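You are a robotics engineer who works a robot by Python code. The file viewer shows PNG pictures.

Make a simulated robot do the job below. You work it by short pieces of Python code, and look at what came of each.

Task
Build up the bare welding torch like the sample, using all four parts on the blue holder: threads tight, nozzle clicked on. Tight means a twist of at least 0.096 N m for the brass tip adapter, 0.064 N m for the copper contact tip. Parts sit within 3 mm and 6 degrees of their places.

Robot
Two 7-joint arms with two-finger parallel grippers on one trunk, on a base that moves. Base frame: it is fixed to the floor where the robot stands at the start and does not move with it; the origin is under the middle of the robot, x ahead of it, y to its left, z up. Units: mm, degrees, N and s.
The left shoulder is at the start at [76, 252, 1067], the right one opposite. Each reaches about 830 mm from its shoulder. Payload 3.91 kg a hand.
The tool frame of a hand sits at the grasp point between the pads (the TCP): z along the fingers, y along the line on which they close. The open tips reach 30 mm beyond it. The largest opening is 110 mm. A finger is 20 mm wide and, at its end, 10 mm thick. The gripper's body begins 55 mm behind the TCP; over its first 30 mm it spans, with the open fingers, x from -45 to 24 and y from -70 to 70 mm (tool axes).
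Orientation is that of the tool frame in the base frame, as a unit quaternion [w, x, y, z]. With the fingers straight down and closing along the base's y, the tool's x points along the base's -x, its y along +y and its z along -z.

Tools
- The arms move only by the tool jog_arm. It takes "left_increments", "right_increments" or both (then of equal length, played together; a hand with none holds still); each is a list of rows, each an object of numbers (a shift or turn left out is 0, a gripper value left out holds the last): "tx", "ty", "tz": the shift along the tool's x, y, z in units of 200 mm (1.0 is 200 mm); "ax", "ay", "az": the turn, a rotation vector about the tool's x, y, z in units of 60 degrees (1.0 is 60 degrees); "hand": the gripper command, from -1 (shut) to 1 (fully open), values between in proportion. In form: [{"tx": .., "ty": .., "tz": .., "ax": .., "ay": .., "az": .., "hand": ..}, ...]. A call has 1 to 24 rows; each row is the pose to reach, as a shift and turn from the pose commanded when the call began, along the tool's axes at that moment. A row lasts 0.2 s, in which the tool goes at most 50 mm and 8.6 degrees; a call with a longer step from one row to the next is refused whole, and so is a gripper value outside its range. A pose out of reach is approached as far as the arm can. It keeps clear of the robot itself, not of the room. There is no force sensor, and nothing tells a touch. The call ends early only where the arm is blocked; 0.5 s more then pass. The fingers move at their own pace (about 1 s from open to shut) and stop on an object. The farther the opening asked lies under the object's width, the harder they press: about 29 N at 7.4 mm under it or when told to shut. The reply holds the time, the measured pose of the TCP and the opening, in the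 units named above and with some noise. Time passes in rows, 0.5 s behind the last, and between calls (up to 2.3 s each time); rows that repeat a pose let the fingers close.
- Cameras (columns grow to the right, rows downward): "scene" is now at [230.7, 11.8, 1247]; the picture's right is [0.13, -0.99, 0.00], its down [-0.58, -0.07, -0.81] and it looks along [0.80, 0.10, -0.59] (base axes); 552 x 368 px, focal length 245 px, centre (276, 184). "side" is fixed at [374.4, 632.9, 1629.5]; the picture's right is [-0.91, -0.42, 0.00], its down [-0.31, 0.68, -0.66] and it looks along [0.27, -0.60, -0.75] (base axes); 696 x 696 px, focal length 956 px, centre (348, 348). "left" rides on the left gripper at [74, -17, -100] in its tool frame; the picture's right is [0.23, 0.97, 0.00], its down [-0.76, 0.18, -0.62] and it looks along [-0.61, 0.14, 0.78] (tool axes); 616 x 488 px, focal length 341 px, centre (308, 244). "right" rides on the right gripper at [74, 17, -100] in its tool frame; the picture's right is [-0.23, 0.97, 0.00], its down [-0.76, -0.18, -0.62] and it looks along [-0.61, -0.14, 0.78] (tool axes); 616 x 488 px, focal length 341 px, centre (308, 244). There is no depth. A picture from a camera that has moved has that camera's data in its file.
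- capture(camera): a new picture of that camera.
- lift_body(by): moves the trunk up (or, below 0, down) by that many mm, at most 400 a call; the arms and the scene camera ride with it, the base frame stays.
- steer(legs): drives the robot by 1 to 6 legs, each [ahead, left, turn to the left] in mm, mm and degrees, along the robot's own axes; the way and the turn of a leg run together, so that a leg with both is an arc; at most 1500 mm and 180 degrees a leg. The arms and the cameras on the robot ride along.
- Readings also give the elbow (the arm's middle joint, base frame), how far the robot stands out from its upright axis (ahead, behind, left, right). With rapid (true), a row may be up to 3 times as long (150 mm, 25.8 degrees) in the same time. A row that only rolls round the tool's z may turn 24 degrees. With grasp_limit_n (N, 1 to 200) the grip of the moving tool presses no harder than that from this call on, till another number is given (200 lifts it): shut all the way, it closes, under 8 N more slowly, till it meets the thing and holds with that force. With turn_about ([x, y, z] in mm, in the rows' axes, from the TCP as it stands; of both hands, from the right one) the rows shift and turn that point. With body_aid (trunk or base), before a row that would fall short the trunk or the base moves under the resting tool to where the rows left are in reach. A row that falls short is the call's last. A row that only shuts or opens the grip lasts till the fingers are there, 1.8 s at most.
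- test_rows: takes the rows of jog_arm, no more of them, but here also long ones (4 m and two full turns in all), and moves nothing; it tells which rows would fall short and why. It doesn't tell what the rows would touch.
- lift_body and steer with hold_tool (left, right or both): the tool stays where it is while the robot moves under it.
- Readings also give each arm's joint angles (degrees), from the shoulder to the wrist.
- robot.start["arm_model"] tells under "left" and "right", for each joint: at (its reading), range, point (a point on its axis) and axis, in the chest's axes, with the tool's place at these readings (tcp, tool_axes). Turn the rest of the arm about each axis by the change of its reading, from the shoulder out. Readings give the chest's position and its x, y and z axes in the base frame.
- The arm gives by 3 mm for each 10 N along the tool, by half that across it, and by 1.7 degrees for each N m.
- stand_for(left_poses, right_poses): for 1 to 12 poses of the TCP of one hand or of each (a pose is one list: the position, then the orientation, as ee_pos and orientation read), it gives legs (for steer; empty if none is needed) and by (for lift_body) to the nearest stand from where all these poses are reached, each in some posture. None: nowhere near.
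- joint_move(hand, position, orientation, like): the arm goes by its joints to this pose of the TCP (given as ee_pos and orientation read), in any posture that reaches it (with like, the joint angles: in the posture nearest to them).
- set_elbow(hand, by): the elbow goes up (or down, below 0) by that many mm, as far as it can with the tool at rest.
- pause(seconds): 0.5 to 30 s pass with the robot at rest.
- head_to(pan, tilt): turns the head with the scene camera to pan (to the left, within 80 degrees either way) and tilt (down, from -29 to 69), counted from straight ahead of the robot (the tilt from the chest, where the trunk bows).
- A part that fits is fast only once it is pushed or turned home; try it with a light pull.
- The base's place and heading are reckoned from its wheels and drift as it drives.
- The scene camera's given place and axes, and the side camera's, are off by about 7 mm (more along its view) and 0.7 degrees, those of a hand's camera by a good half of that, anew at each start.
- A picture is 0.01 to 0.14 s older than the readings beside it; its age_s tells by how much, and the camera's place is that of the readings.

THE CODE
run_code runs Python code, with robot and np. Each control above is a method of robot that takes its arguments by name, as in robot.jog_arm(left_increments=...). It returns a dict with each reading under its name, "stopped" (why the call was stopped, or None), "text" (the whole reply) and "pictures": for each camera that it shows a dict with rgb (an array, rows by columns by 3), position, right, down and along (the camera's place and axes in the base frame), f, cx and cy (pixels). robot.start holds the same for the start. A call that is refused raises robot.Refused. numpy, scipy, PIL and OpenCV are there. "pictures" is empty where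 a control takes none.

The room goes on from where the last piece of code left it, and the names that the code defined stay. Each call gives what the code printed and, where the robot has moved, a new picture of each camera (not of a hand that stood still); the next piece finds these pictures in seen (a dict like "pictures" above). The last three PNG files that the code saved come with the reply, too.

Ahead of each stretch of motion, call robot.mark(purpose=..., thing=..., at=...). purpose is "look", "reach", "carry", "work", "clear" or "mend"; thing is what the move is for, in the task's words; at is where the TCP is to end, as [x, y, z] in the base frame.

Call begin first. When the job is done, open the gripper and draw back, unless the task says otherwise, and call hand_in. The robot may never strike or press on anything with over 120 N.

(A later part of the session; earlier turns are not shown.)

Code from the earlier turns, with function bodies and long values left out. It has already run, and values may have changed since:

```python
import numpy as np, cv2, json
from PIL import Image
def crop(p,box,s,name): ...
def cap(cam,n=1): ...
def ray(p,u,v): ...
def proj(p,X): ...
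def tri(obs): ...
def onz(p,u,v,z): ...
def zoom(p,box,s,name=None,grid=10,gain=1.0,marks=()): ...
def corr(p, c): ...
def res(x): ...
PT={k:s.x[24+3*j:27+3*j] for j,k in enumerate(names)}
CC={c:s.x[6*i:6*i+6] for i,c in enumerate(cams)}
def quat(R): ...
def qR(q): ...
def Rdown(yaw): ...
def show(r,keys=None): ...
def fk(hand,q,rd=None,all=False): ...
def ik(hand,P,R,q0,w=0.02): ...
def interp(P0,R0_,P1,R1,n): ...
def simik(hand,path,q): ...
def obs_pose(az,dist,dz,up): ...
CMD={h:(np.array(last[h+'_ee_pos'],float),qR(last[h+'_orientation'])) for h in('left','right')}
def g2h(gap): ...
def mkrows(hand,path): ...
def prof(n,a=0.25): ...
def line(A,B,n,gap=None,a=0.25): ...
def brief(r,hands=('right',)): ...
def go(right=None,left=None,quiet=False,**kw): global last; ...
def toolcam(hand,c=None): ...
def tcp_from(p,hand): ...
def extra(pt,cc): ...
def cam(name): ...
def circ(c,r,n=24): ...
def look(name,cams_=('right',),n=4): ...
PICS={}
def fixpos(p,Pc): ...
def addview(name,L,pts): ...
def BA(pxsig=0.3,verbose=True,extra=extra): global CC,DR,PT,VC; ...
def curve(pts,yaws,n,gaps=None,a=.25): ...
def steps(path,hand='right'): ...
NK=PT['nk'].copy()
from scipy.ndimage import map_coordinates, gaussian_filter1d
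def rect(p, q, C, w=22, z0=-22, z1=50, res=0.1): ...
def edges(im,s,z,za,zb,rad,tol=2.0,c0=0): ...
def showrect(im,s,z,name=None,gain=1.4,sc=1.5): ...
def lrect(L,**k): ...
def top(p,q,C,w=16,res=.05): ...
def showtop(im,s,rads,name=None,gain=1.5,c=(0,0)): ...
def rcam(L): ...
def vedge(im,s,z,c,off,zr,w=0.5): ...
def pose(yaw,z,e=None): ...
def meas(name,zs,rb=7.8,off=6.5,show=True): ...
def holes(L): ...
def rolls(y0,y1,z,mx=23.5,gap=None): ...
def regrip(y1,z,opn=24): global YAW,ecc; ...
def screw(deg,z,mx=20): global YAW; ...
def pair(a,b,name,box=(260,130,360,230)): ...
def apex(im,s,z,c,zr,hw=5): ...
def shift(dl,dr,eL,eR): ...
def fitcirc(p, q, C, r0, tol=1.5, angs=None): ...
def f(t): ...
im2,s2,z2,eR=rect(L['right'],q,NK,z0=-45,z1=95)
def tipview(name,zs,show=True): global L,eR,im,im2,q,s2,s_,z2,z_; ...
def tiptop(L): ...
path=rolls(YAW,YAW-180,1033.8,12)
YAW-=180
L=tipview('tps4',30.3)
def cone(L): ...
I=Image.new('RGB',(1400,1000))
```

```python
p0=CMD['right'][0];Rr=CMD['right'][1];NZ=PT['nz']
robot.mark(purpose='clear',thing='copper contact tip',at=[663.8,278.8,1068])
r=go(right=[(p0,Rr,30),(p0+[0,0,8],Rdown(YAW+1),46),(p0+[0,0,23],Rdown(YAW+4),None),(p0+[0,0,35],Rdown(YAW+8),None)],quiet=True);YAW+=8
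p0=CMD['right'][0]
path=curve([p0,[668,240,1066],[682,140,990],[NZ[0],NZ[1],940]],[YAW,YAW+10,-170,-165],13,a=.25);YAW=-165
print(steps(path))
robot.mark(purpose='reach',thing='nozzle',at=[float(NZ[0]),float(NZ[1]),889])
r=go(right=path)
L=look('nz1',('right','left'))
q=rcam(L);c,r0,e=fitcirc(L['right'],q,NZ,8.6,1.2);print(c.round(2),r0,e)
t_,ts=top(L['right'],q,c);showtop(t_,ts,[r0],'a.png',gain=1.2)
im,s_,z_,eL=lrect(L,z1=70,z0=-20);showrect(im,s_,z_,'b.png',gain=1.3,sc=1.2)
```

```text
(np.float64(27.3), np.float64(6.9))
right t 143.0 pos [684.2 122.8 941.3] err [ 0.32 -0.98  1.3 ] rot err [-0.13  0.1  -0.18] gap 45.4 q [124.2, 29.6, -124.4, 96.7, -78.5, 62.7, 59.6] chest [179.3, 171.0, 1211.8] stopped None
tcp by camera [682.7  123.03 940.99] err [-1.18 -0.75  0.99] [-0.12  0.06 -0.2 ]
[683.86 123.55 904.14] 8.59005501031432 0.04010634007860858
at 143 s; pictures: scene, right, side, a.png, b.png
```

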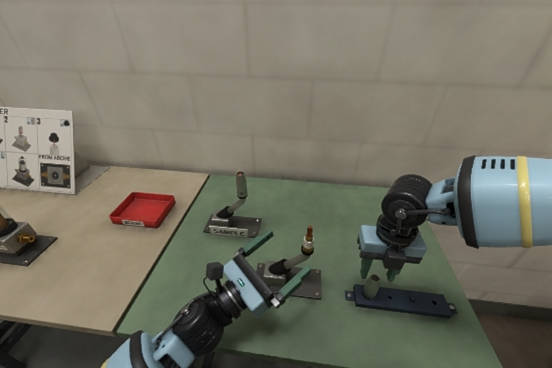

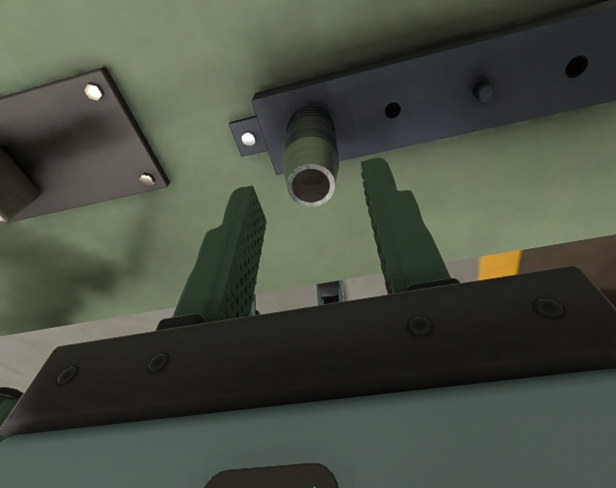

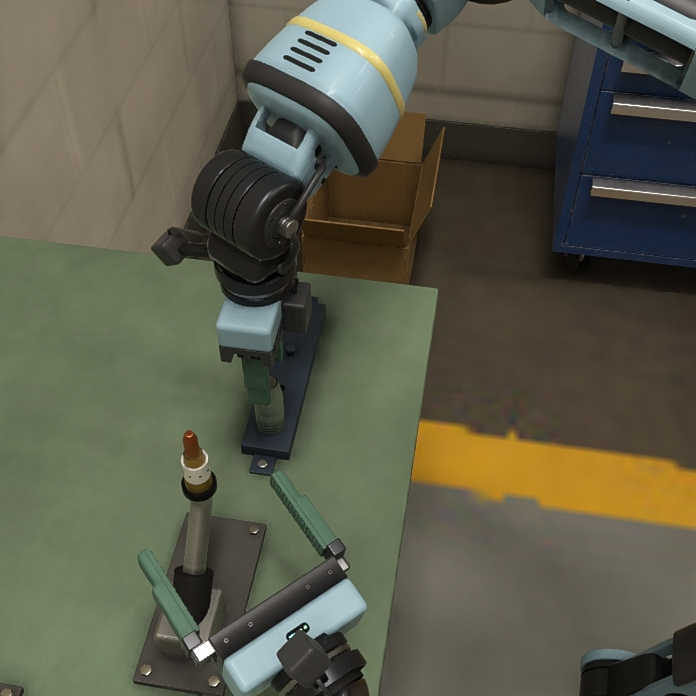

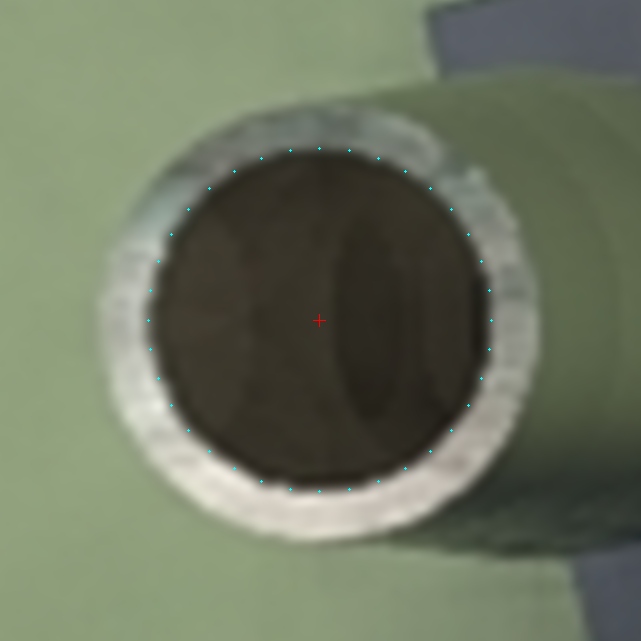

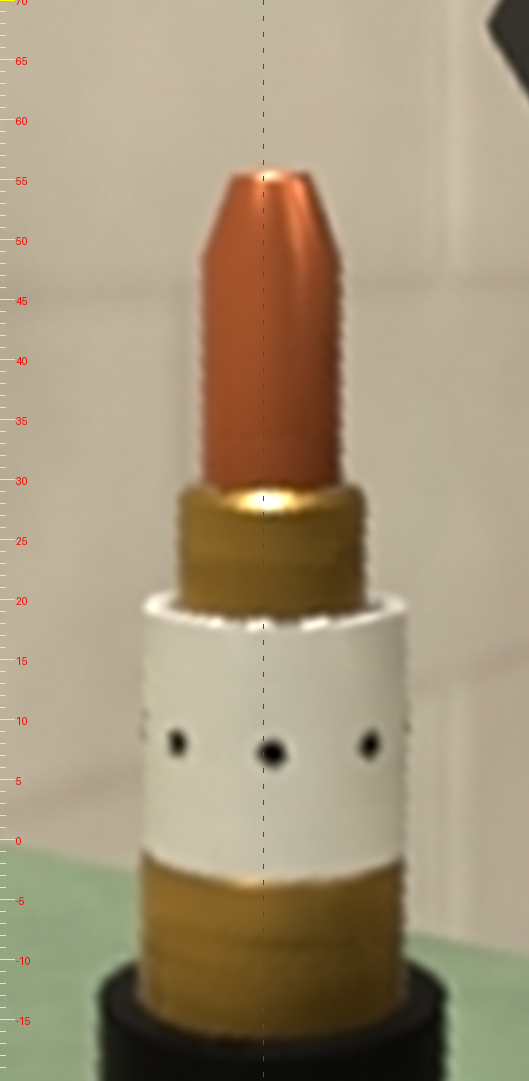

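```python
G=(np.array([683.9,123.7,885.5]),Rdown(YAW))
r=go(right=line(CMD['right'],G,6)+[(G[0],G[1],None),(G[0],G[1],0)])
L=look('nz2');zoom(L['right'],(240,120,380,300),5,'b.png',gain=1.6)
assert 26<r['right_finger_gap']<31
p0=G[0];AX=np.array([663.5,278.5,0])
path=curve([p0,p0+[0,0,40],[679,160,1040],[667,255,1104],[AX[0],AX[1],1092],[AX[0],AX[1],1062]],[-165,-165,-150,-128,-125,-125],21,a=.22);YAW=-125
print(steps(path));print(np.array([p[0] for p in path]).round(1))
```

```text
right t 145.1 pos [682.3 122.5 885.6] err [-1.6 -1.2  0.1] rot err [-0.24  0.08 -0.18] gap 28.4 q [118.1, 28.0, -126.1, 93.9, -82.8, 58.2, 60.7] chest [179.2, 171.1, 1211.9] stopped None
tcp by camera [681.73 122.19 885.68] err [-2.17 -1.51  0.18] [-0.24  0.05 -0.19]
(np.float64(24.8), np.float64(4.7))
[[ 683.9  123.7  889.1]
 [ 683.9  123.7  896. ]
 [ 683.9  123.7  906.5]
 [ 683.9  123.7  921.3]
 [ 683.8  124.7  939.6]
 [ 683.2  128.6  960.9]
 [ 682.4  134.9  983.4]
 [ 681.3  142.9 1005.7]
 [ 680.1  152.1 1025.9]
 [ 678.8  161.6 1042.5]
 [ 677.1  175.3 1058.3]
 [ 674.8  193.5 1074.1]
 [ 672.3  213.8 1088.1]
 [ 669.8  233.8 1098.6]
 [ 667.5  251.2 1103.7]
 [ 665.3  266.5 1101.6]
 [ 663.6  278.  1093.8]
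 [ 663.5  278.5 1084.5]
 [ 663.5  278.5 1074.6]
 [ 663.5  278.5 1066.6]
 [ 663.5  278.5 1062. ]]
at 145 s; pictures: scene, right, side, b.png
```

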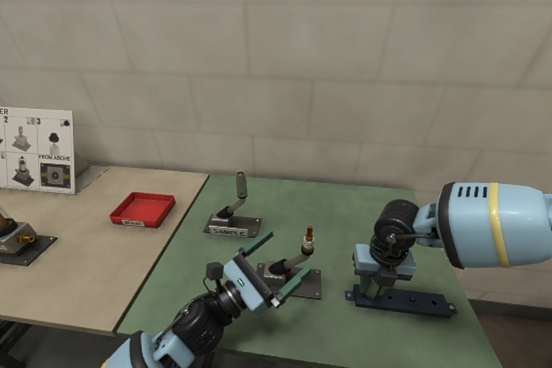

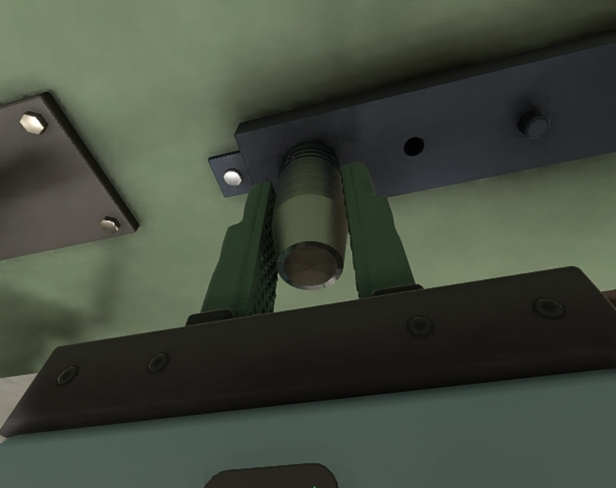

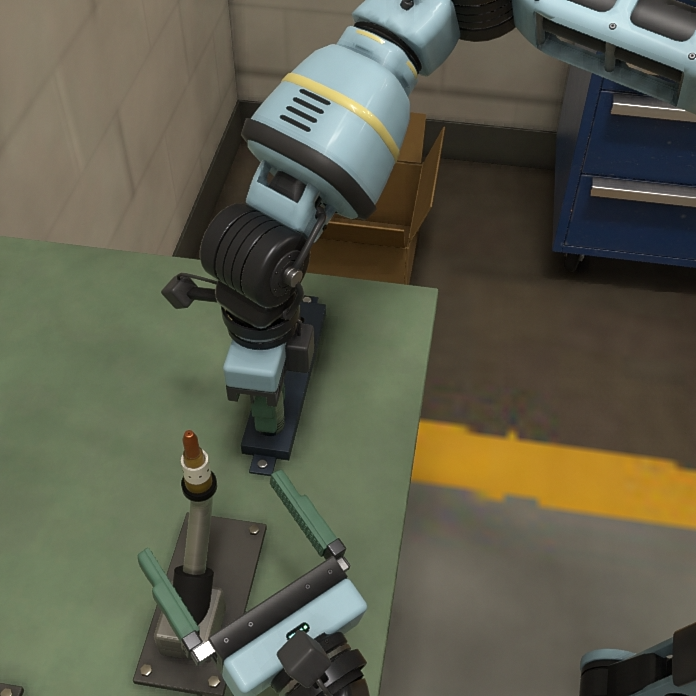

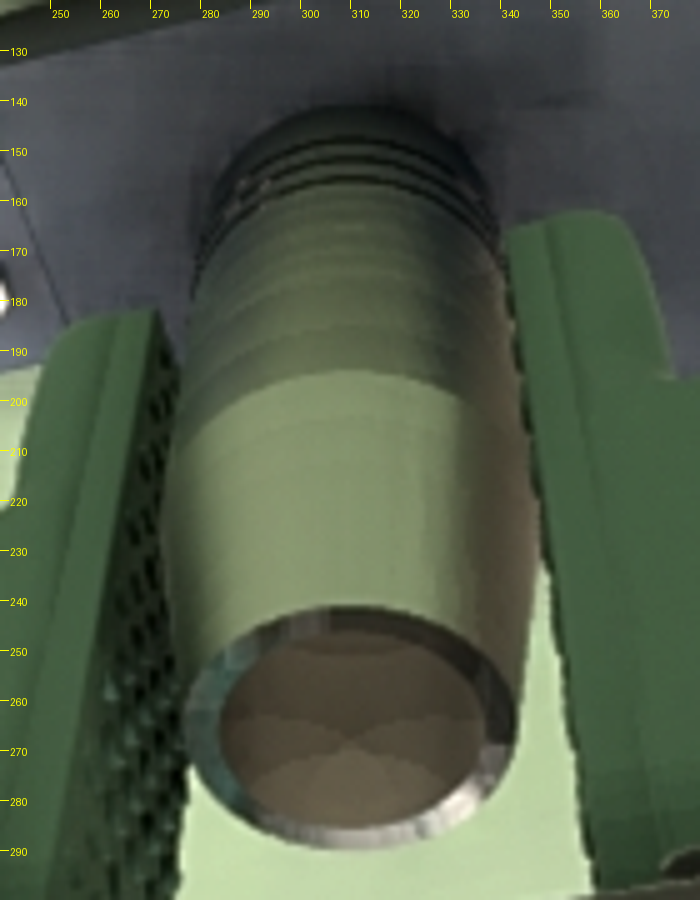

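```python
robot.mark(purpose='carry',thing='nozzle',at=[663.5,278.5,1006])
r=go(right=path)
def nzview(name,zb):
    global im,s_,z_,im2,s2,z2,eR,q,L
    L=look(name,('right','left'))
    im,s_,z_,eL=lrect(L,w=24,z1=75,z0=-22)
    ring=edges(im,s_,z_,-17.5,-15,14.3);rt=vedge(im,s_,z_,ring[0],12.8,(-13,-8)).mean()
    print('L ring',ring,rt.round(2),'nozzle low',edges(im,s_,z_,zb+2,zb+6,14.5,c0=ring[0],tol=3),'high',edges(im,s_,z_,min(zb+26,68),min(zb+32,74),14.5,c0=ring[0],tol=3),'bottom',vedge(im,s_,z_,ring[0],12.5,(zb-4,zb+3)))
    q=rcam(L);im2,s2,z2,eR=rect(L['right'],q,NK,w=24,z0=-55,z1=125)
    I=Image.new('RGB',(1000,1170));I.paste(showrect(im,s_,z_,gain=1.3,sc=1.2),(0,0));I.paste(showrect(im2,s2,z2,gain=1.4,sc=.65),(600,0));I.save('a.png')
nzview('nz3',42)
print('R ring',edges(im2,s2,z2,-24,-16,14.3),'ring apex',apex(im2,s2,z2,-.5,(-60,-47),7) if 0 else '', 'brass apex',apex(im2,s2,z2,-.6,(-47,-33),6))
zoom(L['right'],(250,95,370,295),6,'b.png',gain=1.5)
```

```text
right t 149.6 pos [ 662.1  277.6 1063.1] err [-1.4 -0.9  1.1] rot err [-0.04 -0.41 -0.23] gap 28.4 q [127.7, 9.0, -109.7, 78.7, -68.3, 78.2, 23.7] chest [179.2, 172.0, 1212.1] stopped None
tcp by camera [ 662.67  276.88 1062.03] err [-0.83 -1.62  0.03] [-0.07 -0.34 -0.17]
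L ring (0.7, 28.99) -10.6 nozzle low (-0.21, 28.83) high (-0.12, 28.85) bottom [42.4  42.47]
R ring (-0.38, 29.27) ring apex  brass apex (np.float64(-0.57), np.float64(-46.37))
at 150 s; pictures: scene, right, side, a.png, b.png
```

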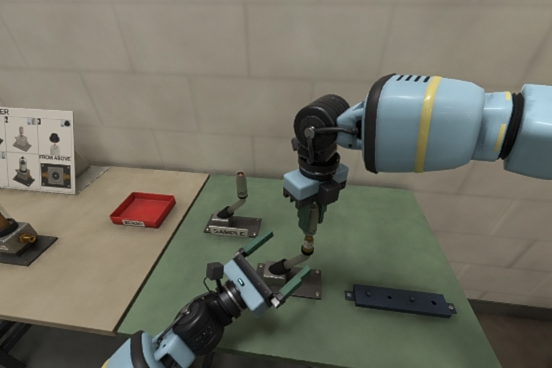

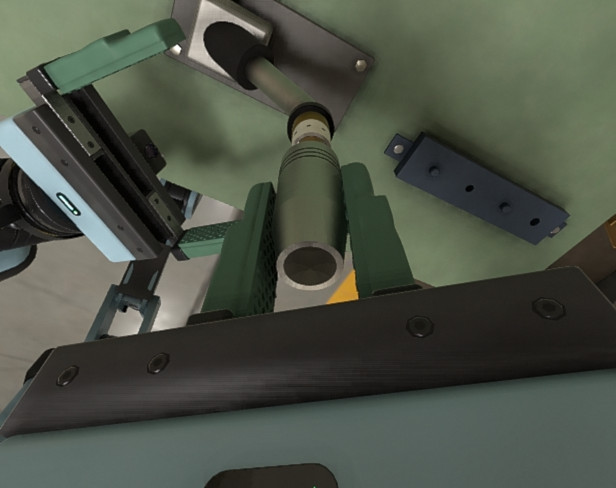

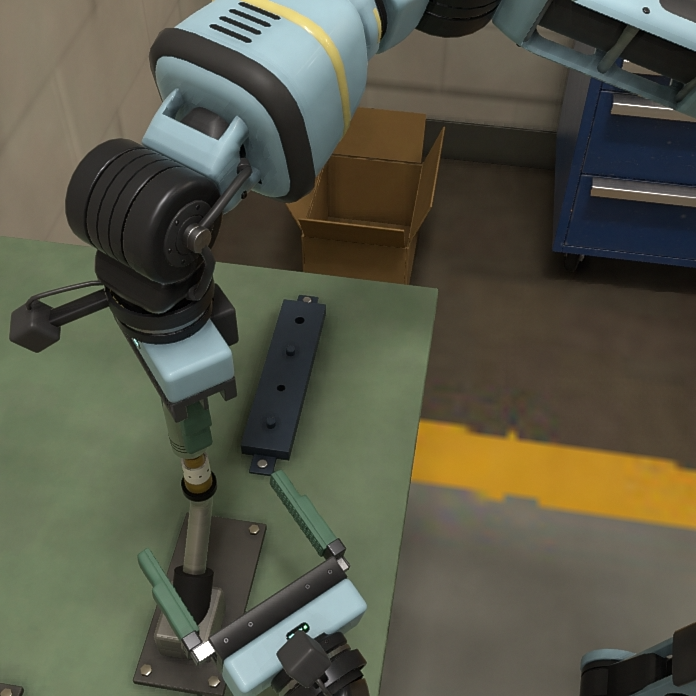

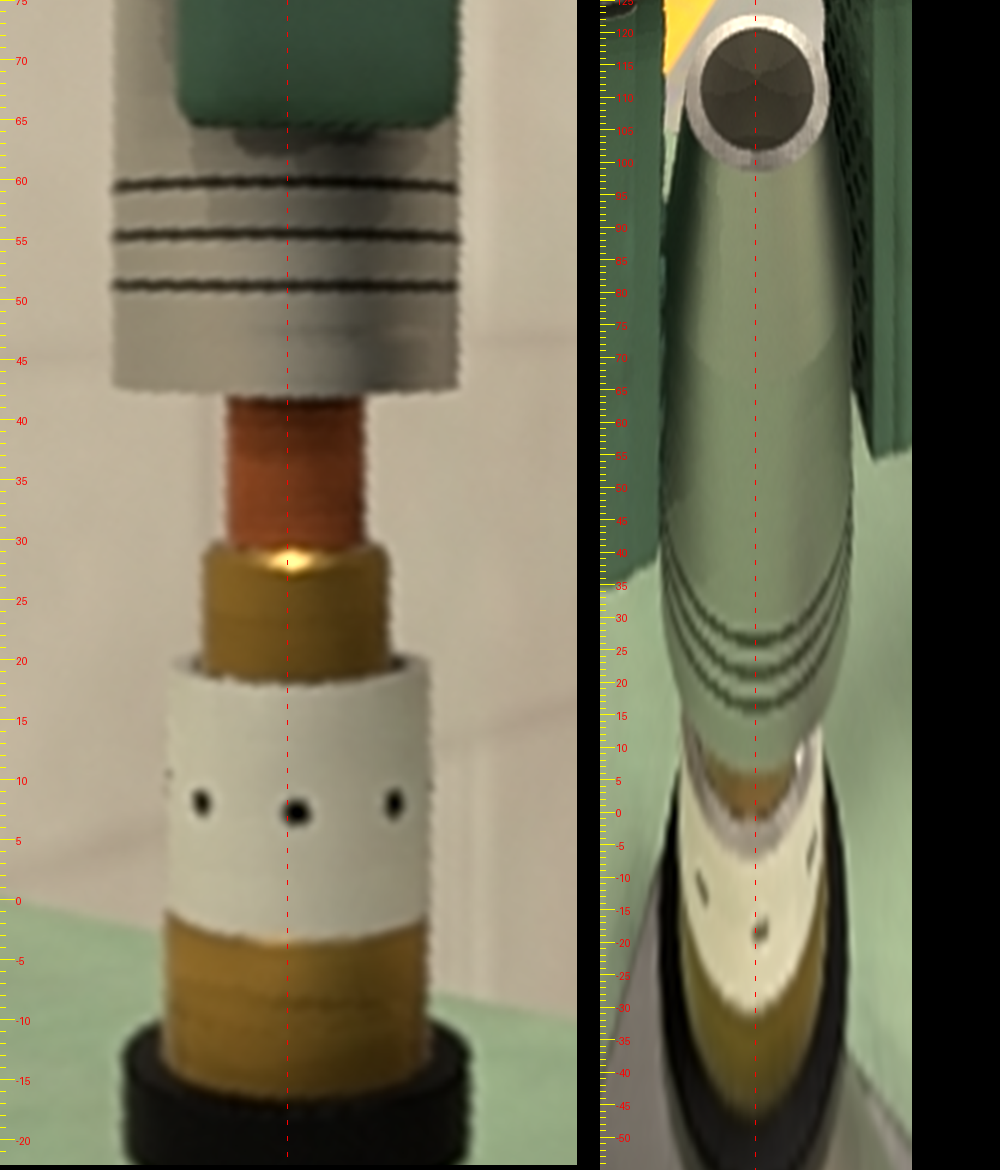

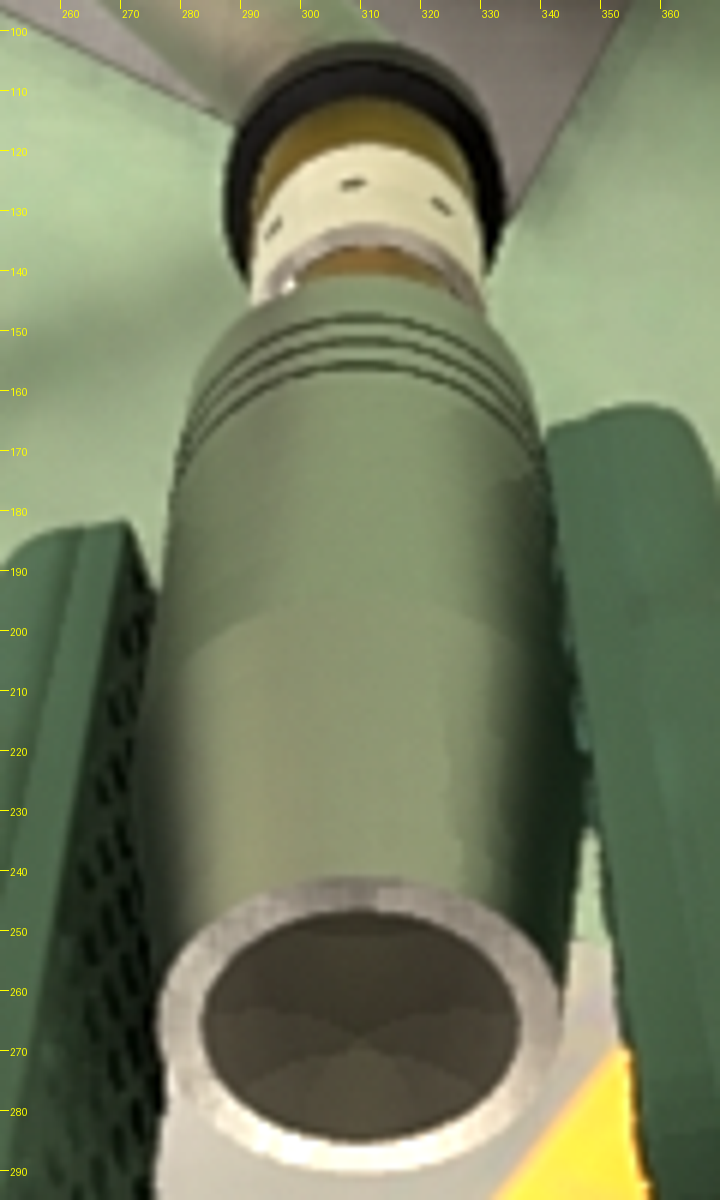

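```python
Rr=Rdown(YAW);T=CMD['right'][0]*[1,1,0]+shift(0.9,-0.45,eL,eR)
r=go(right=[(T+[0,0,z],Rr,None) for z in(1059,1054,1048,1043,1040,1038,1036.5)])
nzview('nz4',17)
print('R ring',edges(im2,s2,z2,-32,-26,13.5),'nozzle',edges(im2,s2,z2,18,26,14.4),'brass apex',apex(im2,s2,z2,-.6,(-47,-33),6))
```

```text
right t 151.5 pos [ 663.1  275.9 1037.8] err [-0.07 -1.71  1.3 ] rot err [-0.04 -0.41 -0.23] gap 28.4 q [125.5, 9.2, -111.0, 79.6, -70.2, 75.8, 24.4] chest [179.1, 172.1, 1212.1] stopped None
tcp by camera [ 663.62  276.26 1037.36] err [ 0.45 -1.34  0.86] [ 0.07 -0.38 -0.31]
L ring (0.64, 28.95) -10.61 nozzle low (1.11, 28.56) high (1.31, 28.81) bottom [15.11 14.66]
R ring (0.69, 29.15) nozzle (-0.54, 29.73) brass apex (np.float64(0.47), np.float64(-43.72))
at 151 s; pictures: scene, right, side, a.png
```

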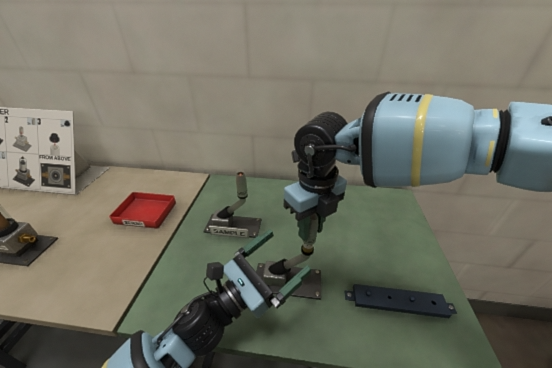

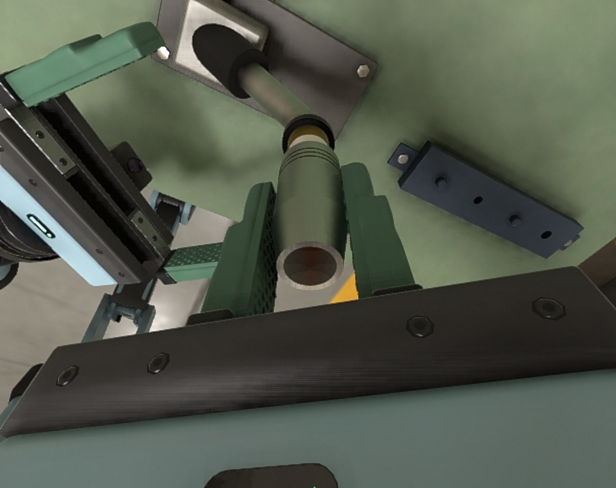

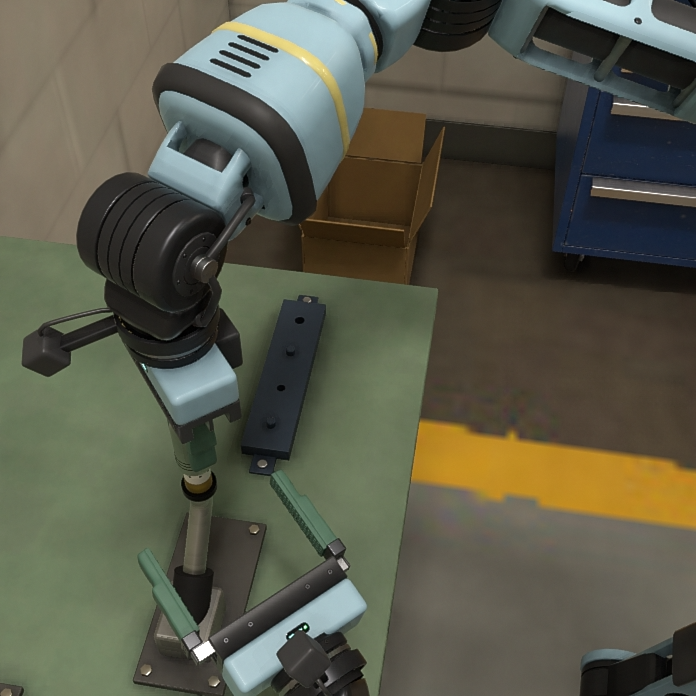

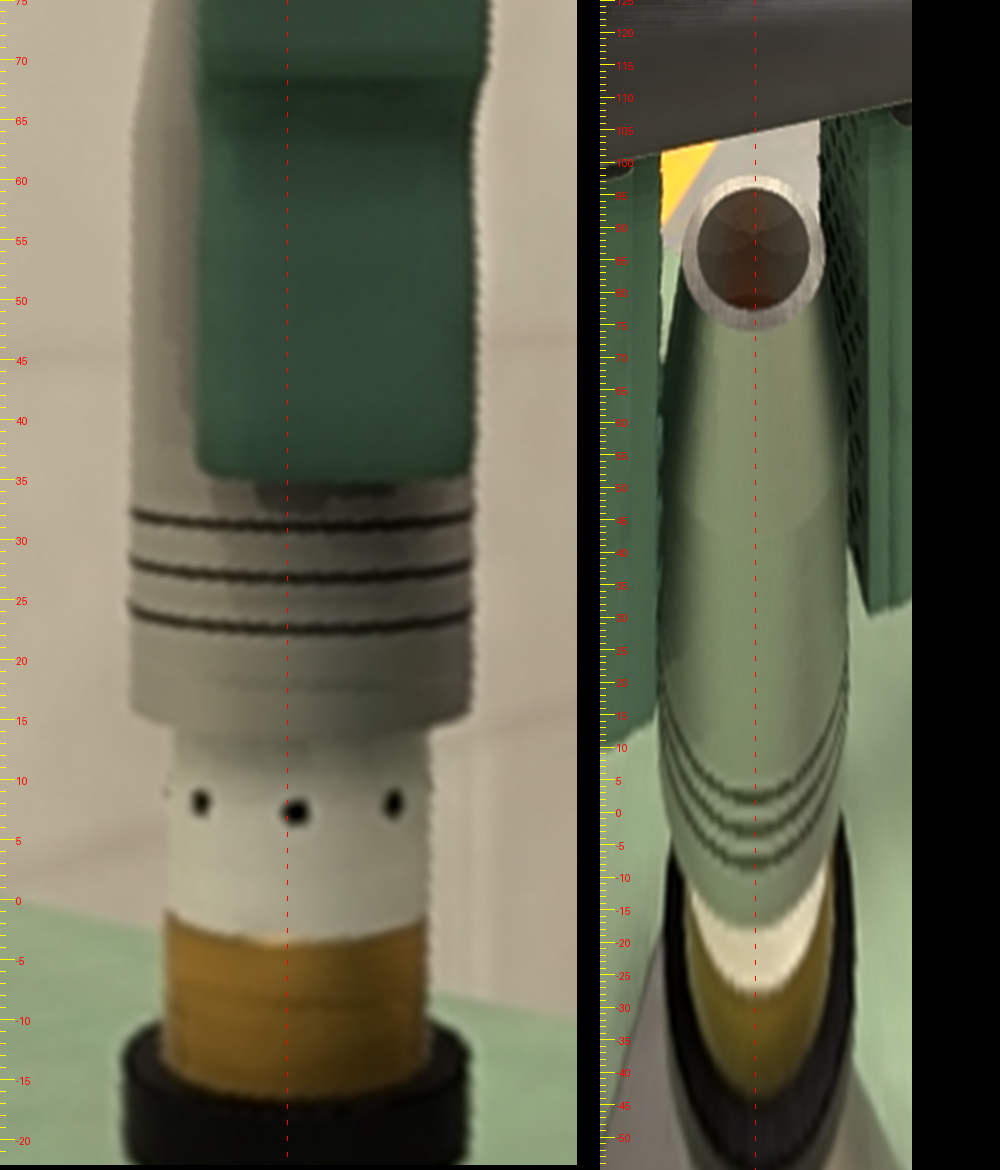

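```python
T=T+shift(-0.45,0.8,eL,eR)
r=go(right=[(T+[0,0,z],Rr,None) for z in(1034.5,1031,1026,1021,1017,1013.5,1011,1009,1007.5)])
nzview('nz5',-11)
def grooves(L):
    im,s_,z_,eL=lrect(L,w=24,z1=75,z0=-30)
    c=edges(im,s_,z_,-18.5,-16.5,14.3)[0];m=abs(s_-c)<3;pr=im[:,m].sum(-1).mean(1)
    from scipy.signal import find_peaks
    k,_=find_peaks(-gaussian_filter1d(pr,1.5),prominence=25);g=np.gradient(gaussian_filter1d(pr,2));kk=np.where((z_<-19)&(z_>-27))[0];rb=z_[kk[np.argmax(g[kk])]]
    print('dark lines',z_[k].round(1),'ring lower edge',round(rb,1))
grooves(PICS['nz4']);grooves(L)
```

```text
right t 153.8 pos [ 661.6  276.8 1012.7] err [-1.29 -1.62  5.2 ] rot err [-0.05 -0.15 -0.13] gap 28.4 q [123.0, 8.7, -112.0, 79.1, -71.8, 74.0, 24.7] chest [178.5, 171.3, 1213.1] stopped None
tcp by camera [ 662.76  277.39 1011.91] err [-0.13 -1.03  4.41] [-0.05 -0.14 -0.35]
L ring (-0.07, 28.86) -10.84 nozzle low (-0.12, 28.54) high (0.07, 28.75) bottom [-10.83 -10.81]
dark lines [ 67.9  34.2  31.1  26.8  22.6  18.    7.3 -24.9] ring lower edge -25.8
dark lines [ 39.5   5.    0.6  -3.7 -17.1] ring lower edge -25.6
at 154 s; pictures: scene, right, side, a.png
```

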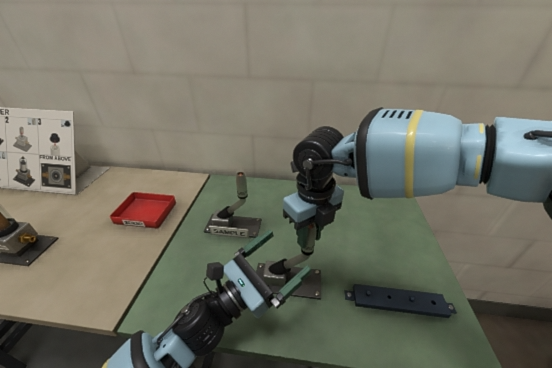

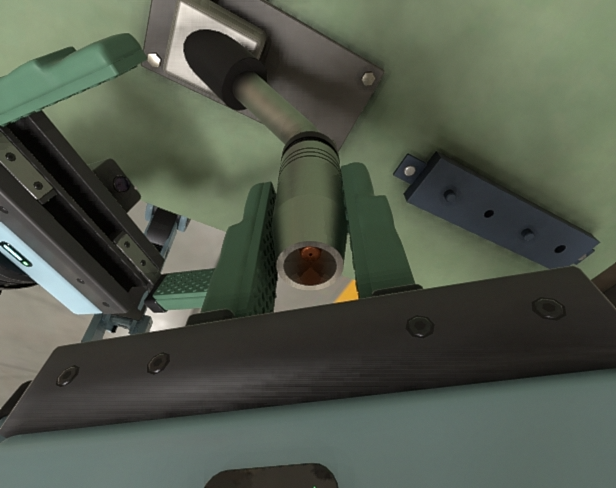

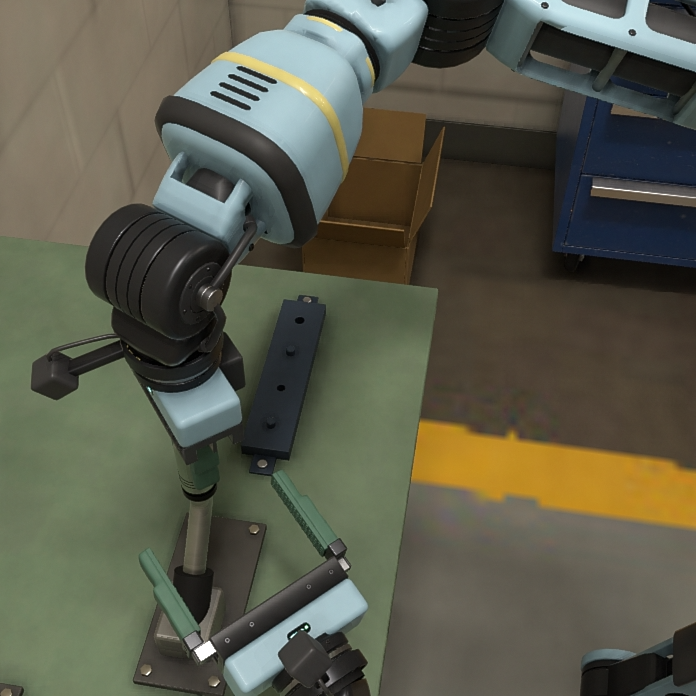

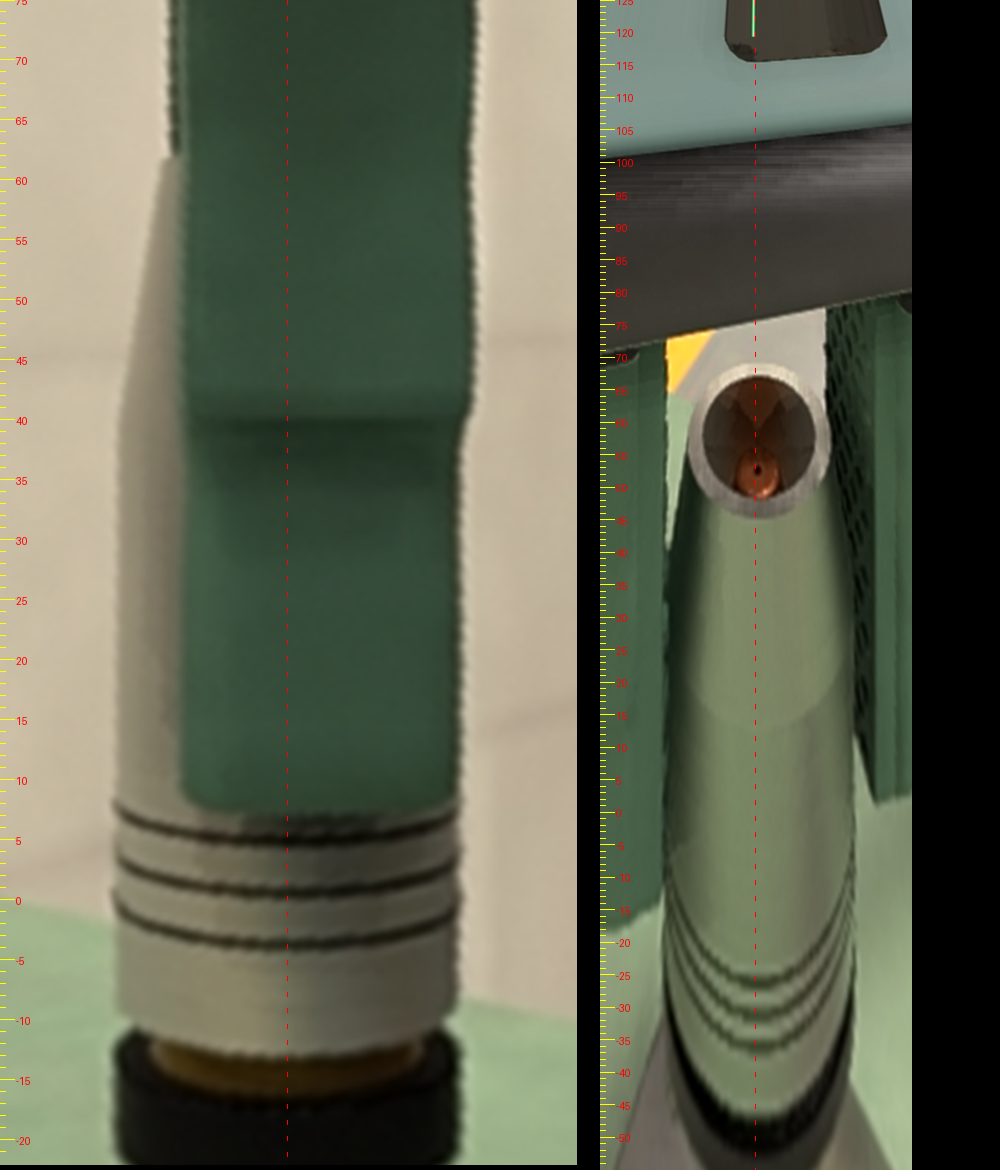

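```python
robot.mark(purpose='work',thing='nozzle',at=[float(T[0]),float(T[1]),1007])
r=go(right=[(T+[0,0,z],Rr,None) for z in(1006,1004.7,1003.5,1002.5)])
nzview('nz6',-13);grooves(L)
```

```text
right t 154.7 pos [ 664.2  277.4 1008. ] err [ 1.31 -1.02  5.5 ] rot err [-0.15 -0.21 -0.13] gap 28.4 q [122.7, 8.6, -112.2, 79.1, -72.1, 73.7, 24.8] chest [178.5, 171.2, 1213.0] stopped None
tcp by camera [ 661.86  275.7  1007.01] err [-1.03 -2.72  4.51] [-0.09 -0.07 -0.22]
L ring (0.03, 28.87) -13.14 nozzle low (0.03, 28.62) high (-0.01, 28.69) bottom [-15.16 -15.05]
dark lines [ 34.7   0.6  -3.8  -8.2 -18.5] ring lower edge -25.9
at 155 s; pictures: scene, right, side, a.png
```

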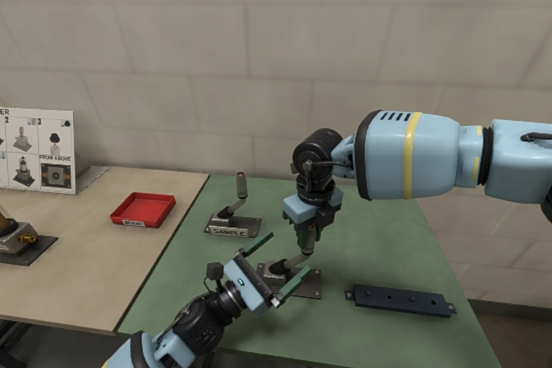

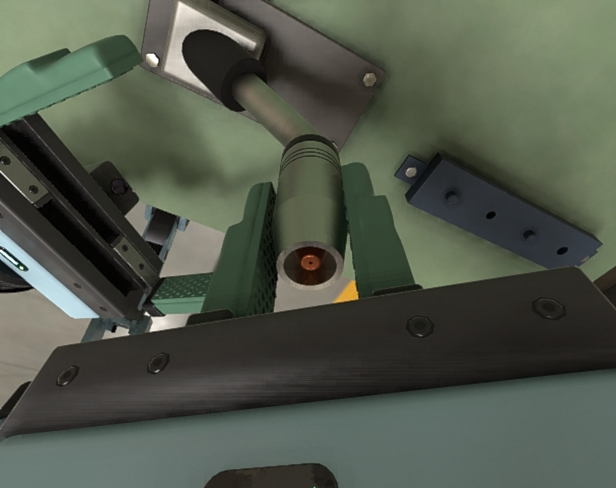

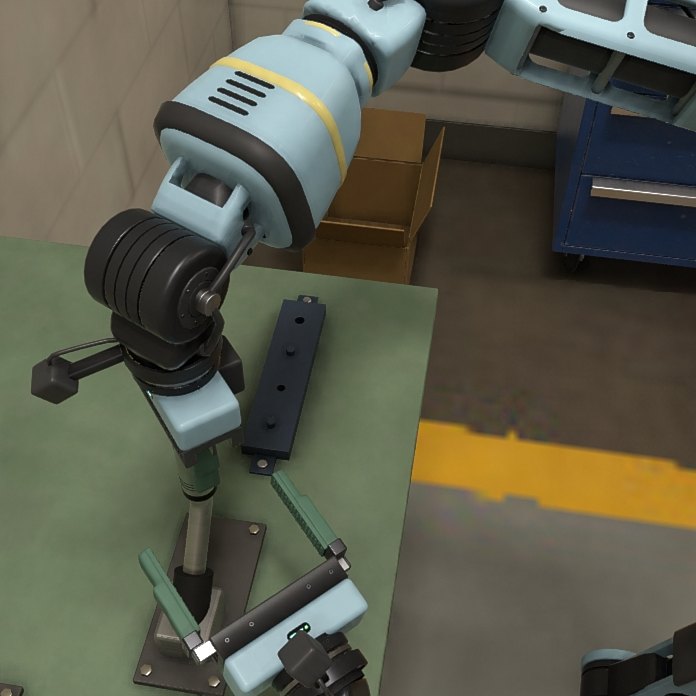

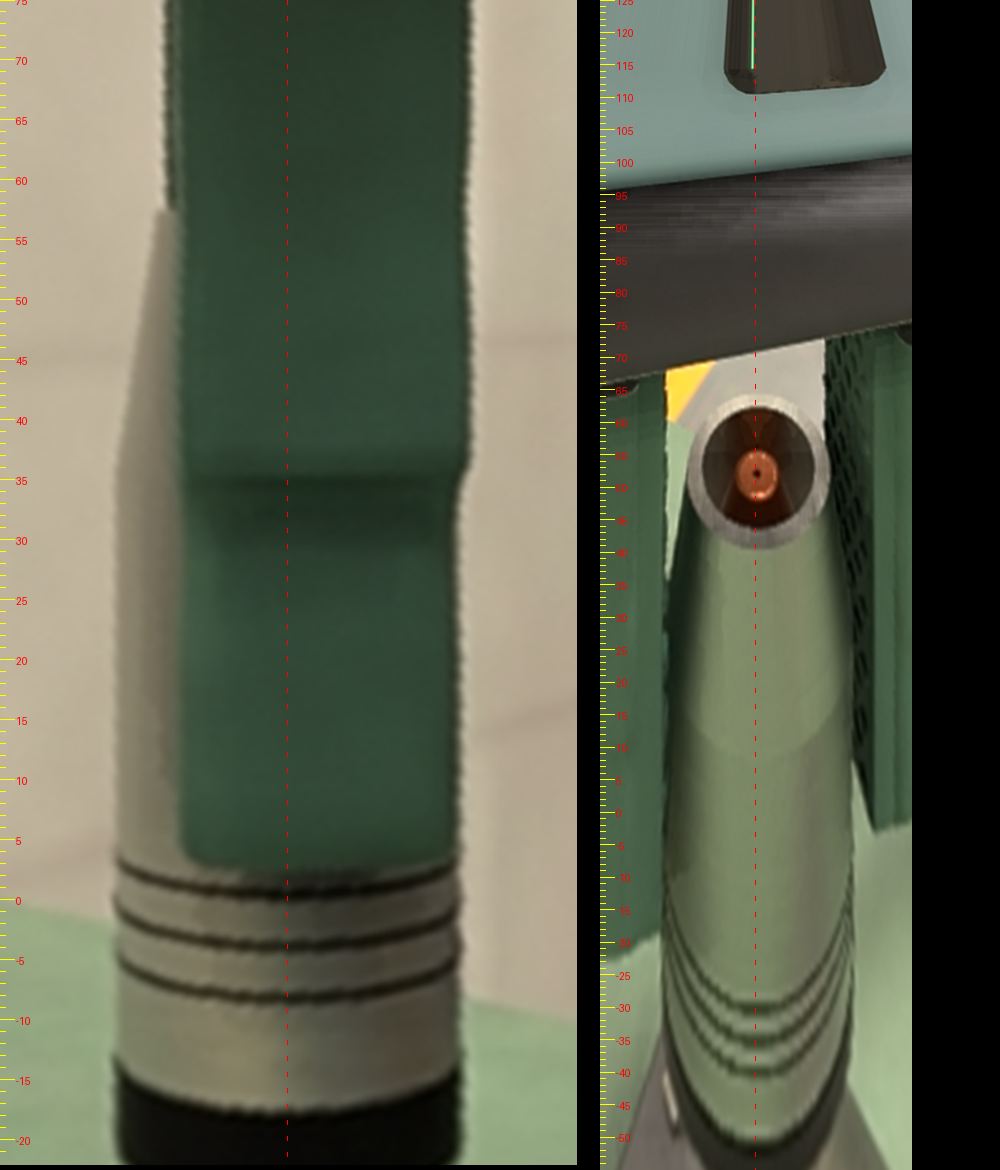

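```python
r=go(right=[(T+[0,0,z],Rr,None) for z in(1005,1007,1008.2,1009.0)])
nzview('nz7',-13);grooves(L)
```

```text
right t 155.6 pos [ 664.3  277.4 1008. ] err [ 1.41 -1.02 -1.  ] rot err [-0.2  -0.11 -0.13] gap 28.4 q [122.8, 8.6, -112.1, 79.3, -72.0, 73.8, 24.9] chest [178.6, 170.0, 1212.6] stopped None
tcp by camera [ 661.97  275.72 1006.95] err [-0.91 -2.7  -2.05] [-0.13  0.03 -0.22]
L ring (0.75, 28.93) -8.24 nozzle low (0.72, 28.67) high (0.7, 28.78) bottom [-15.74 -15.54]
dark lines [ 34.1   0.   -4.4  -8.7 -25.1] ring lower edge -26.0
at 156 s; pictures: scene, side, a.png
```

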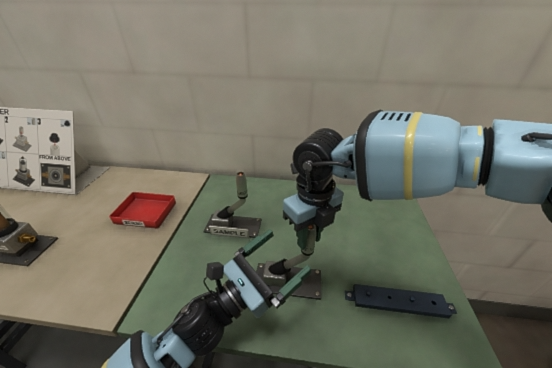

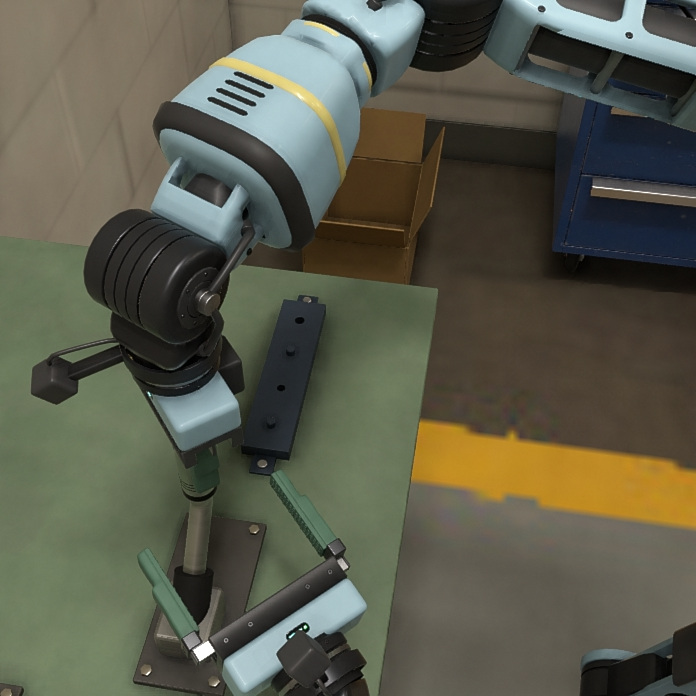

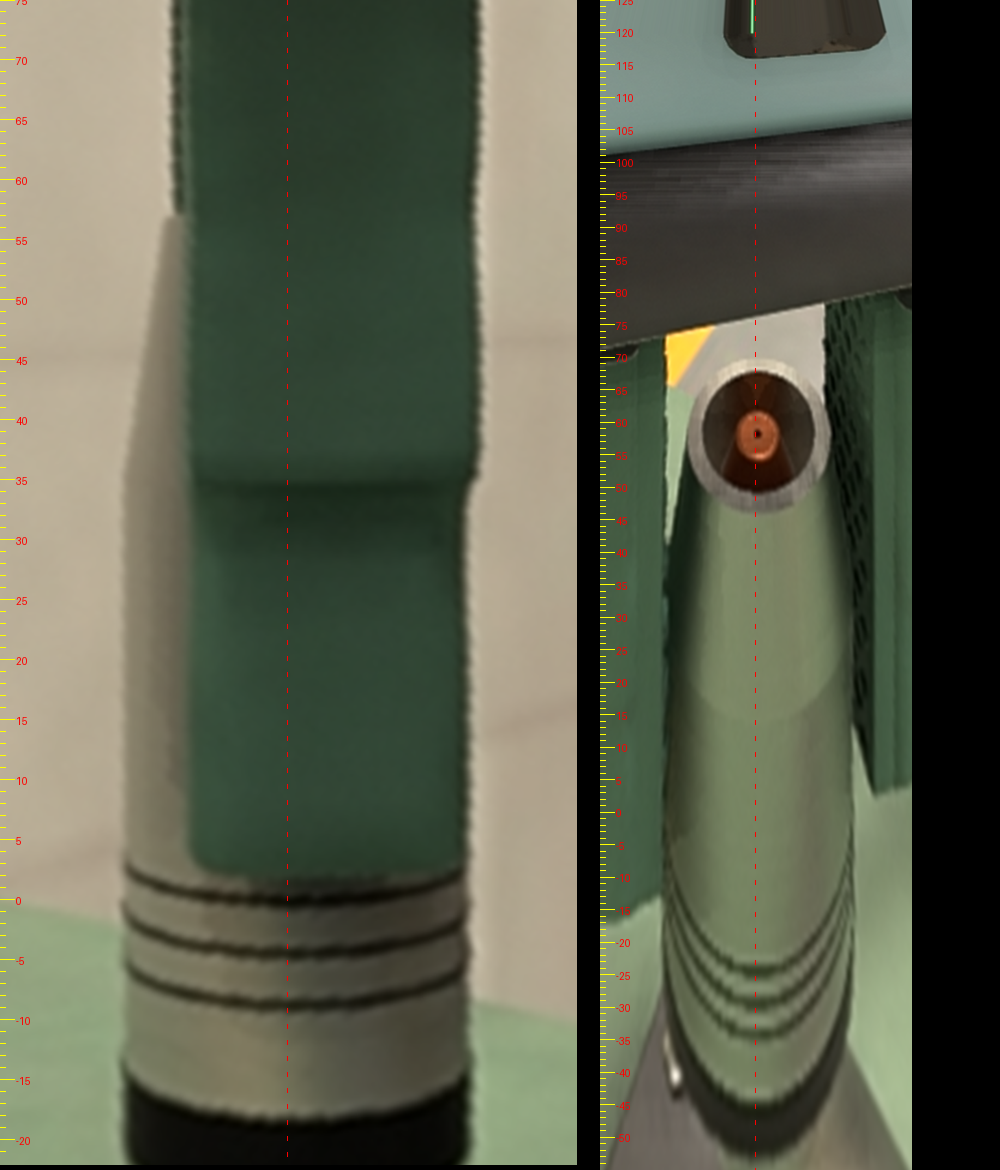

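```python
p0=CMD['right'][0];Pl,Rl=CMD['left']
pr=[(p0-[0,0,1.5],Rr,70)]+curve([p0,p0+[0,0,60],p0+[-15,-45,125]],[YAW]*3,9,gaps=[70,110,110])
pl=[(Pl,Rl,None)]+line(CMD['left'],(Pl-70*Rl[:,2]+[0,0,70],Rl),9)
print(robot.test_rows(right_increments=mkrows('right',pr),left_increments=mkrows('left',pl))['text'])
robot.mark(purpose='clear',thing='nozzle',at=[float(v) for v in pr[-1][0]])
r=go(right=pr,left=pl)
F={c:cap(c,5) for c in('left','right','side','scene')}
ql=corr(F['left'],CC['left']);a,sa,za,_=rect(F['left'],ql,NK,w=24,z1=70,z0=-35);showrect(a,sa,za,'a.png',sc=1,gain=1.3)
I=Image.new('RGB',(1500,800));I.paste(zoom(F['side'],(150,405,250,520),7,gain=1.4),(0,0));I.paste(zoom(F['scene'],(195,160,335,300),5,gain=1.4),(720,0));I.save('b.png')
```

```text
every row is in reach
right t 158.1 pos [ 644.9  233.6 1135.6] err [-2.99  0.18  1.6 ] rot err [-0.05 -0.15 -0.13] gap 109.2 q [135.9, 17.1, -106.4, 87.3, -64.0, 84.1, 24.6] chest [179.4, 171.8, 1211.6] stopped None
left t 158.1 pos [ 545.6  356.3 1026.5] err [ 0.25 -1.43  2.79] rot err [ 0.04 -0.02 -0.35] gap 109.9 q [21.3, 36.4, -34.6, 128.4, -34.9, -5.5, -114.5] chest [179.4, 171.8, 1211.6] stopped None
at 158 s; pictures: scene, right, left, side, a.png, b.png
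```

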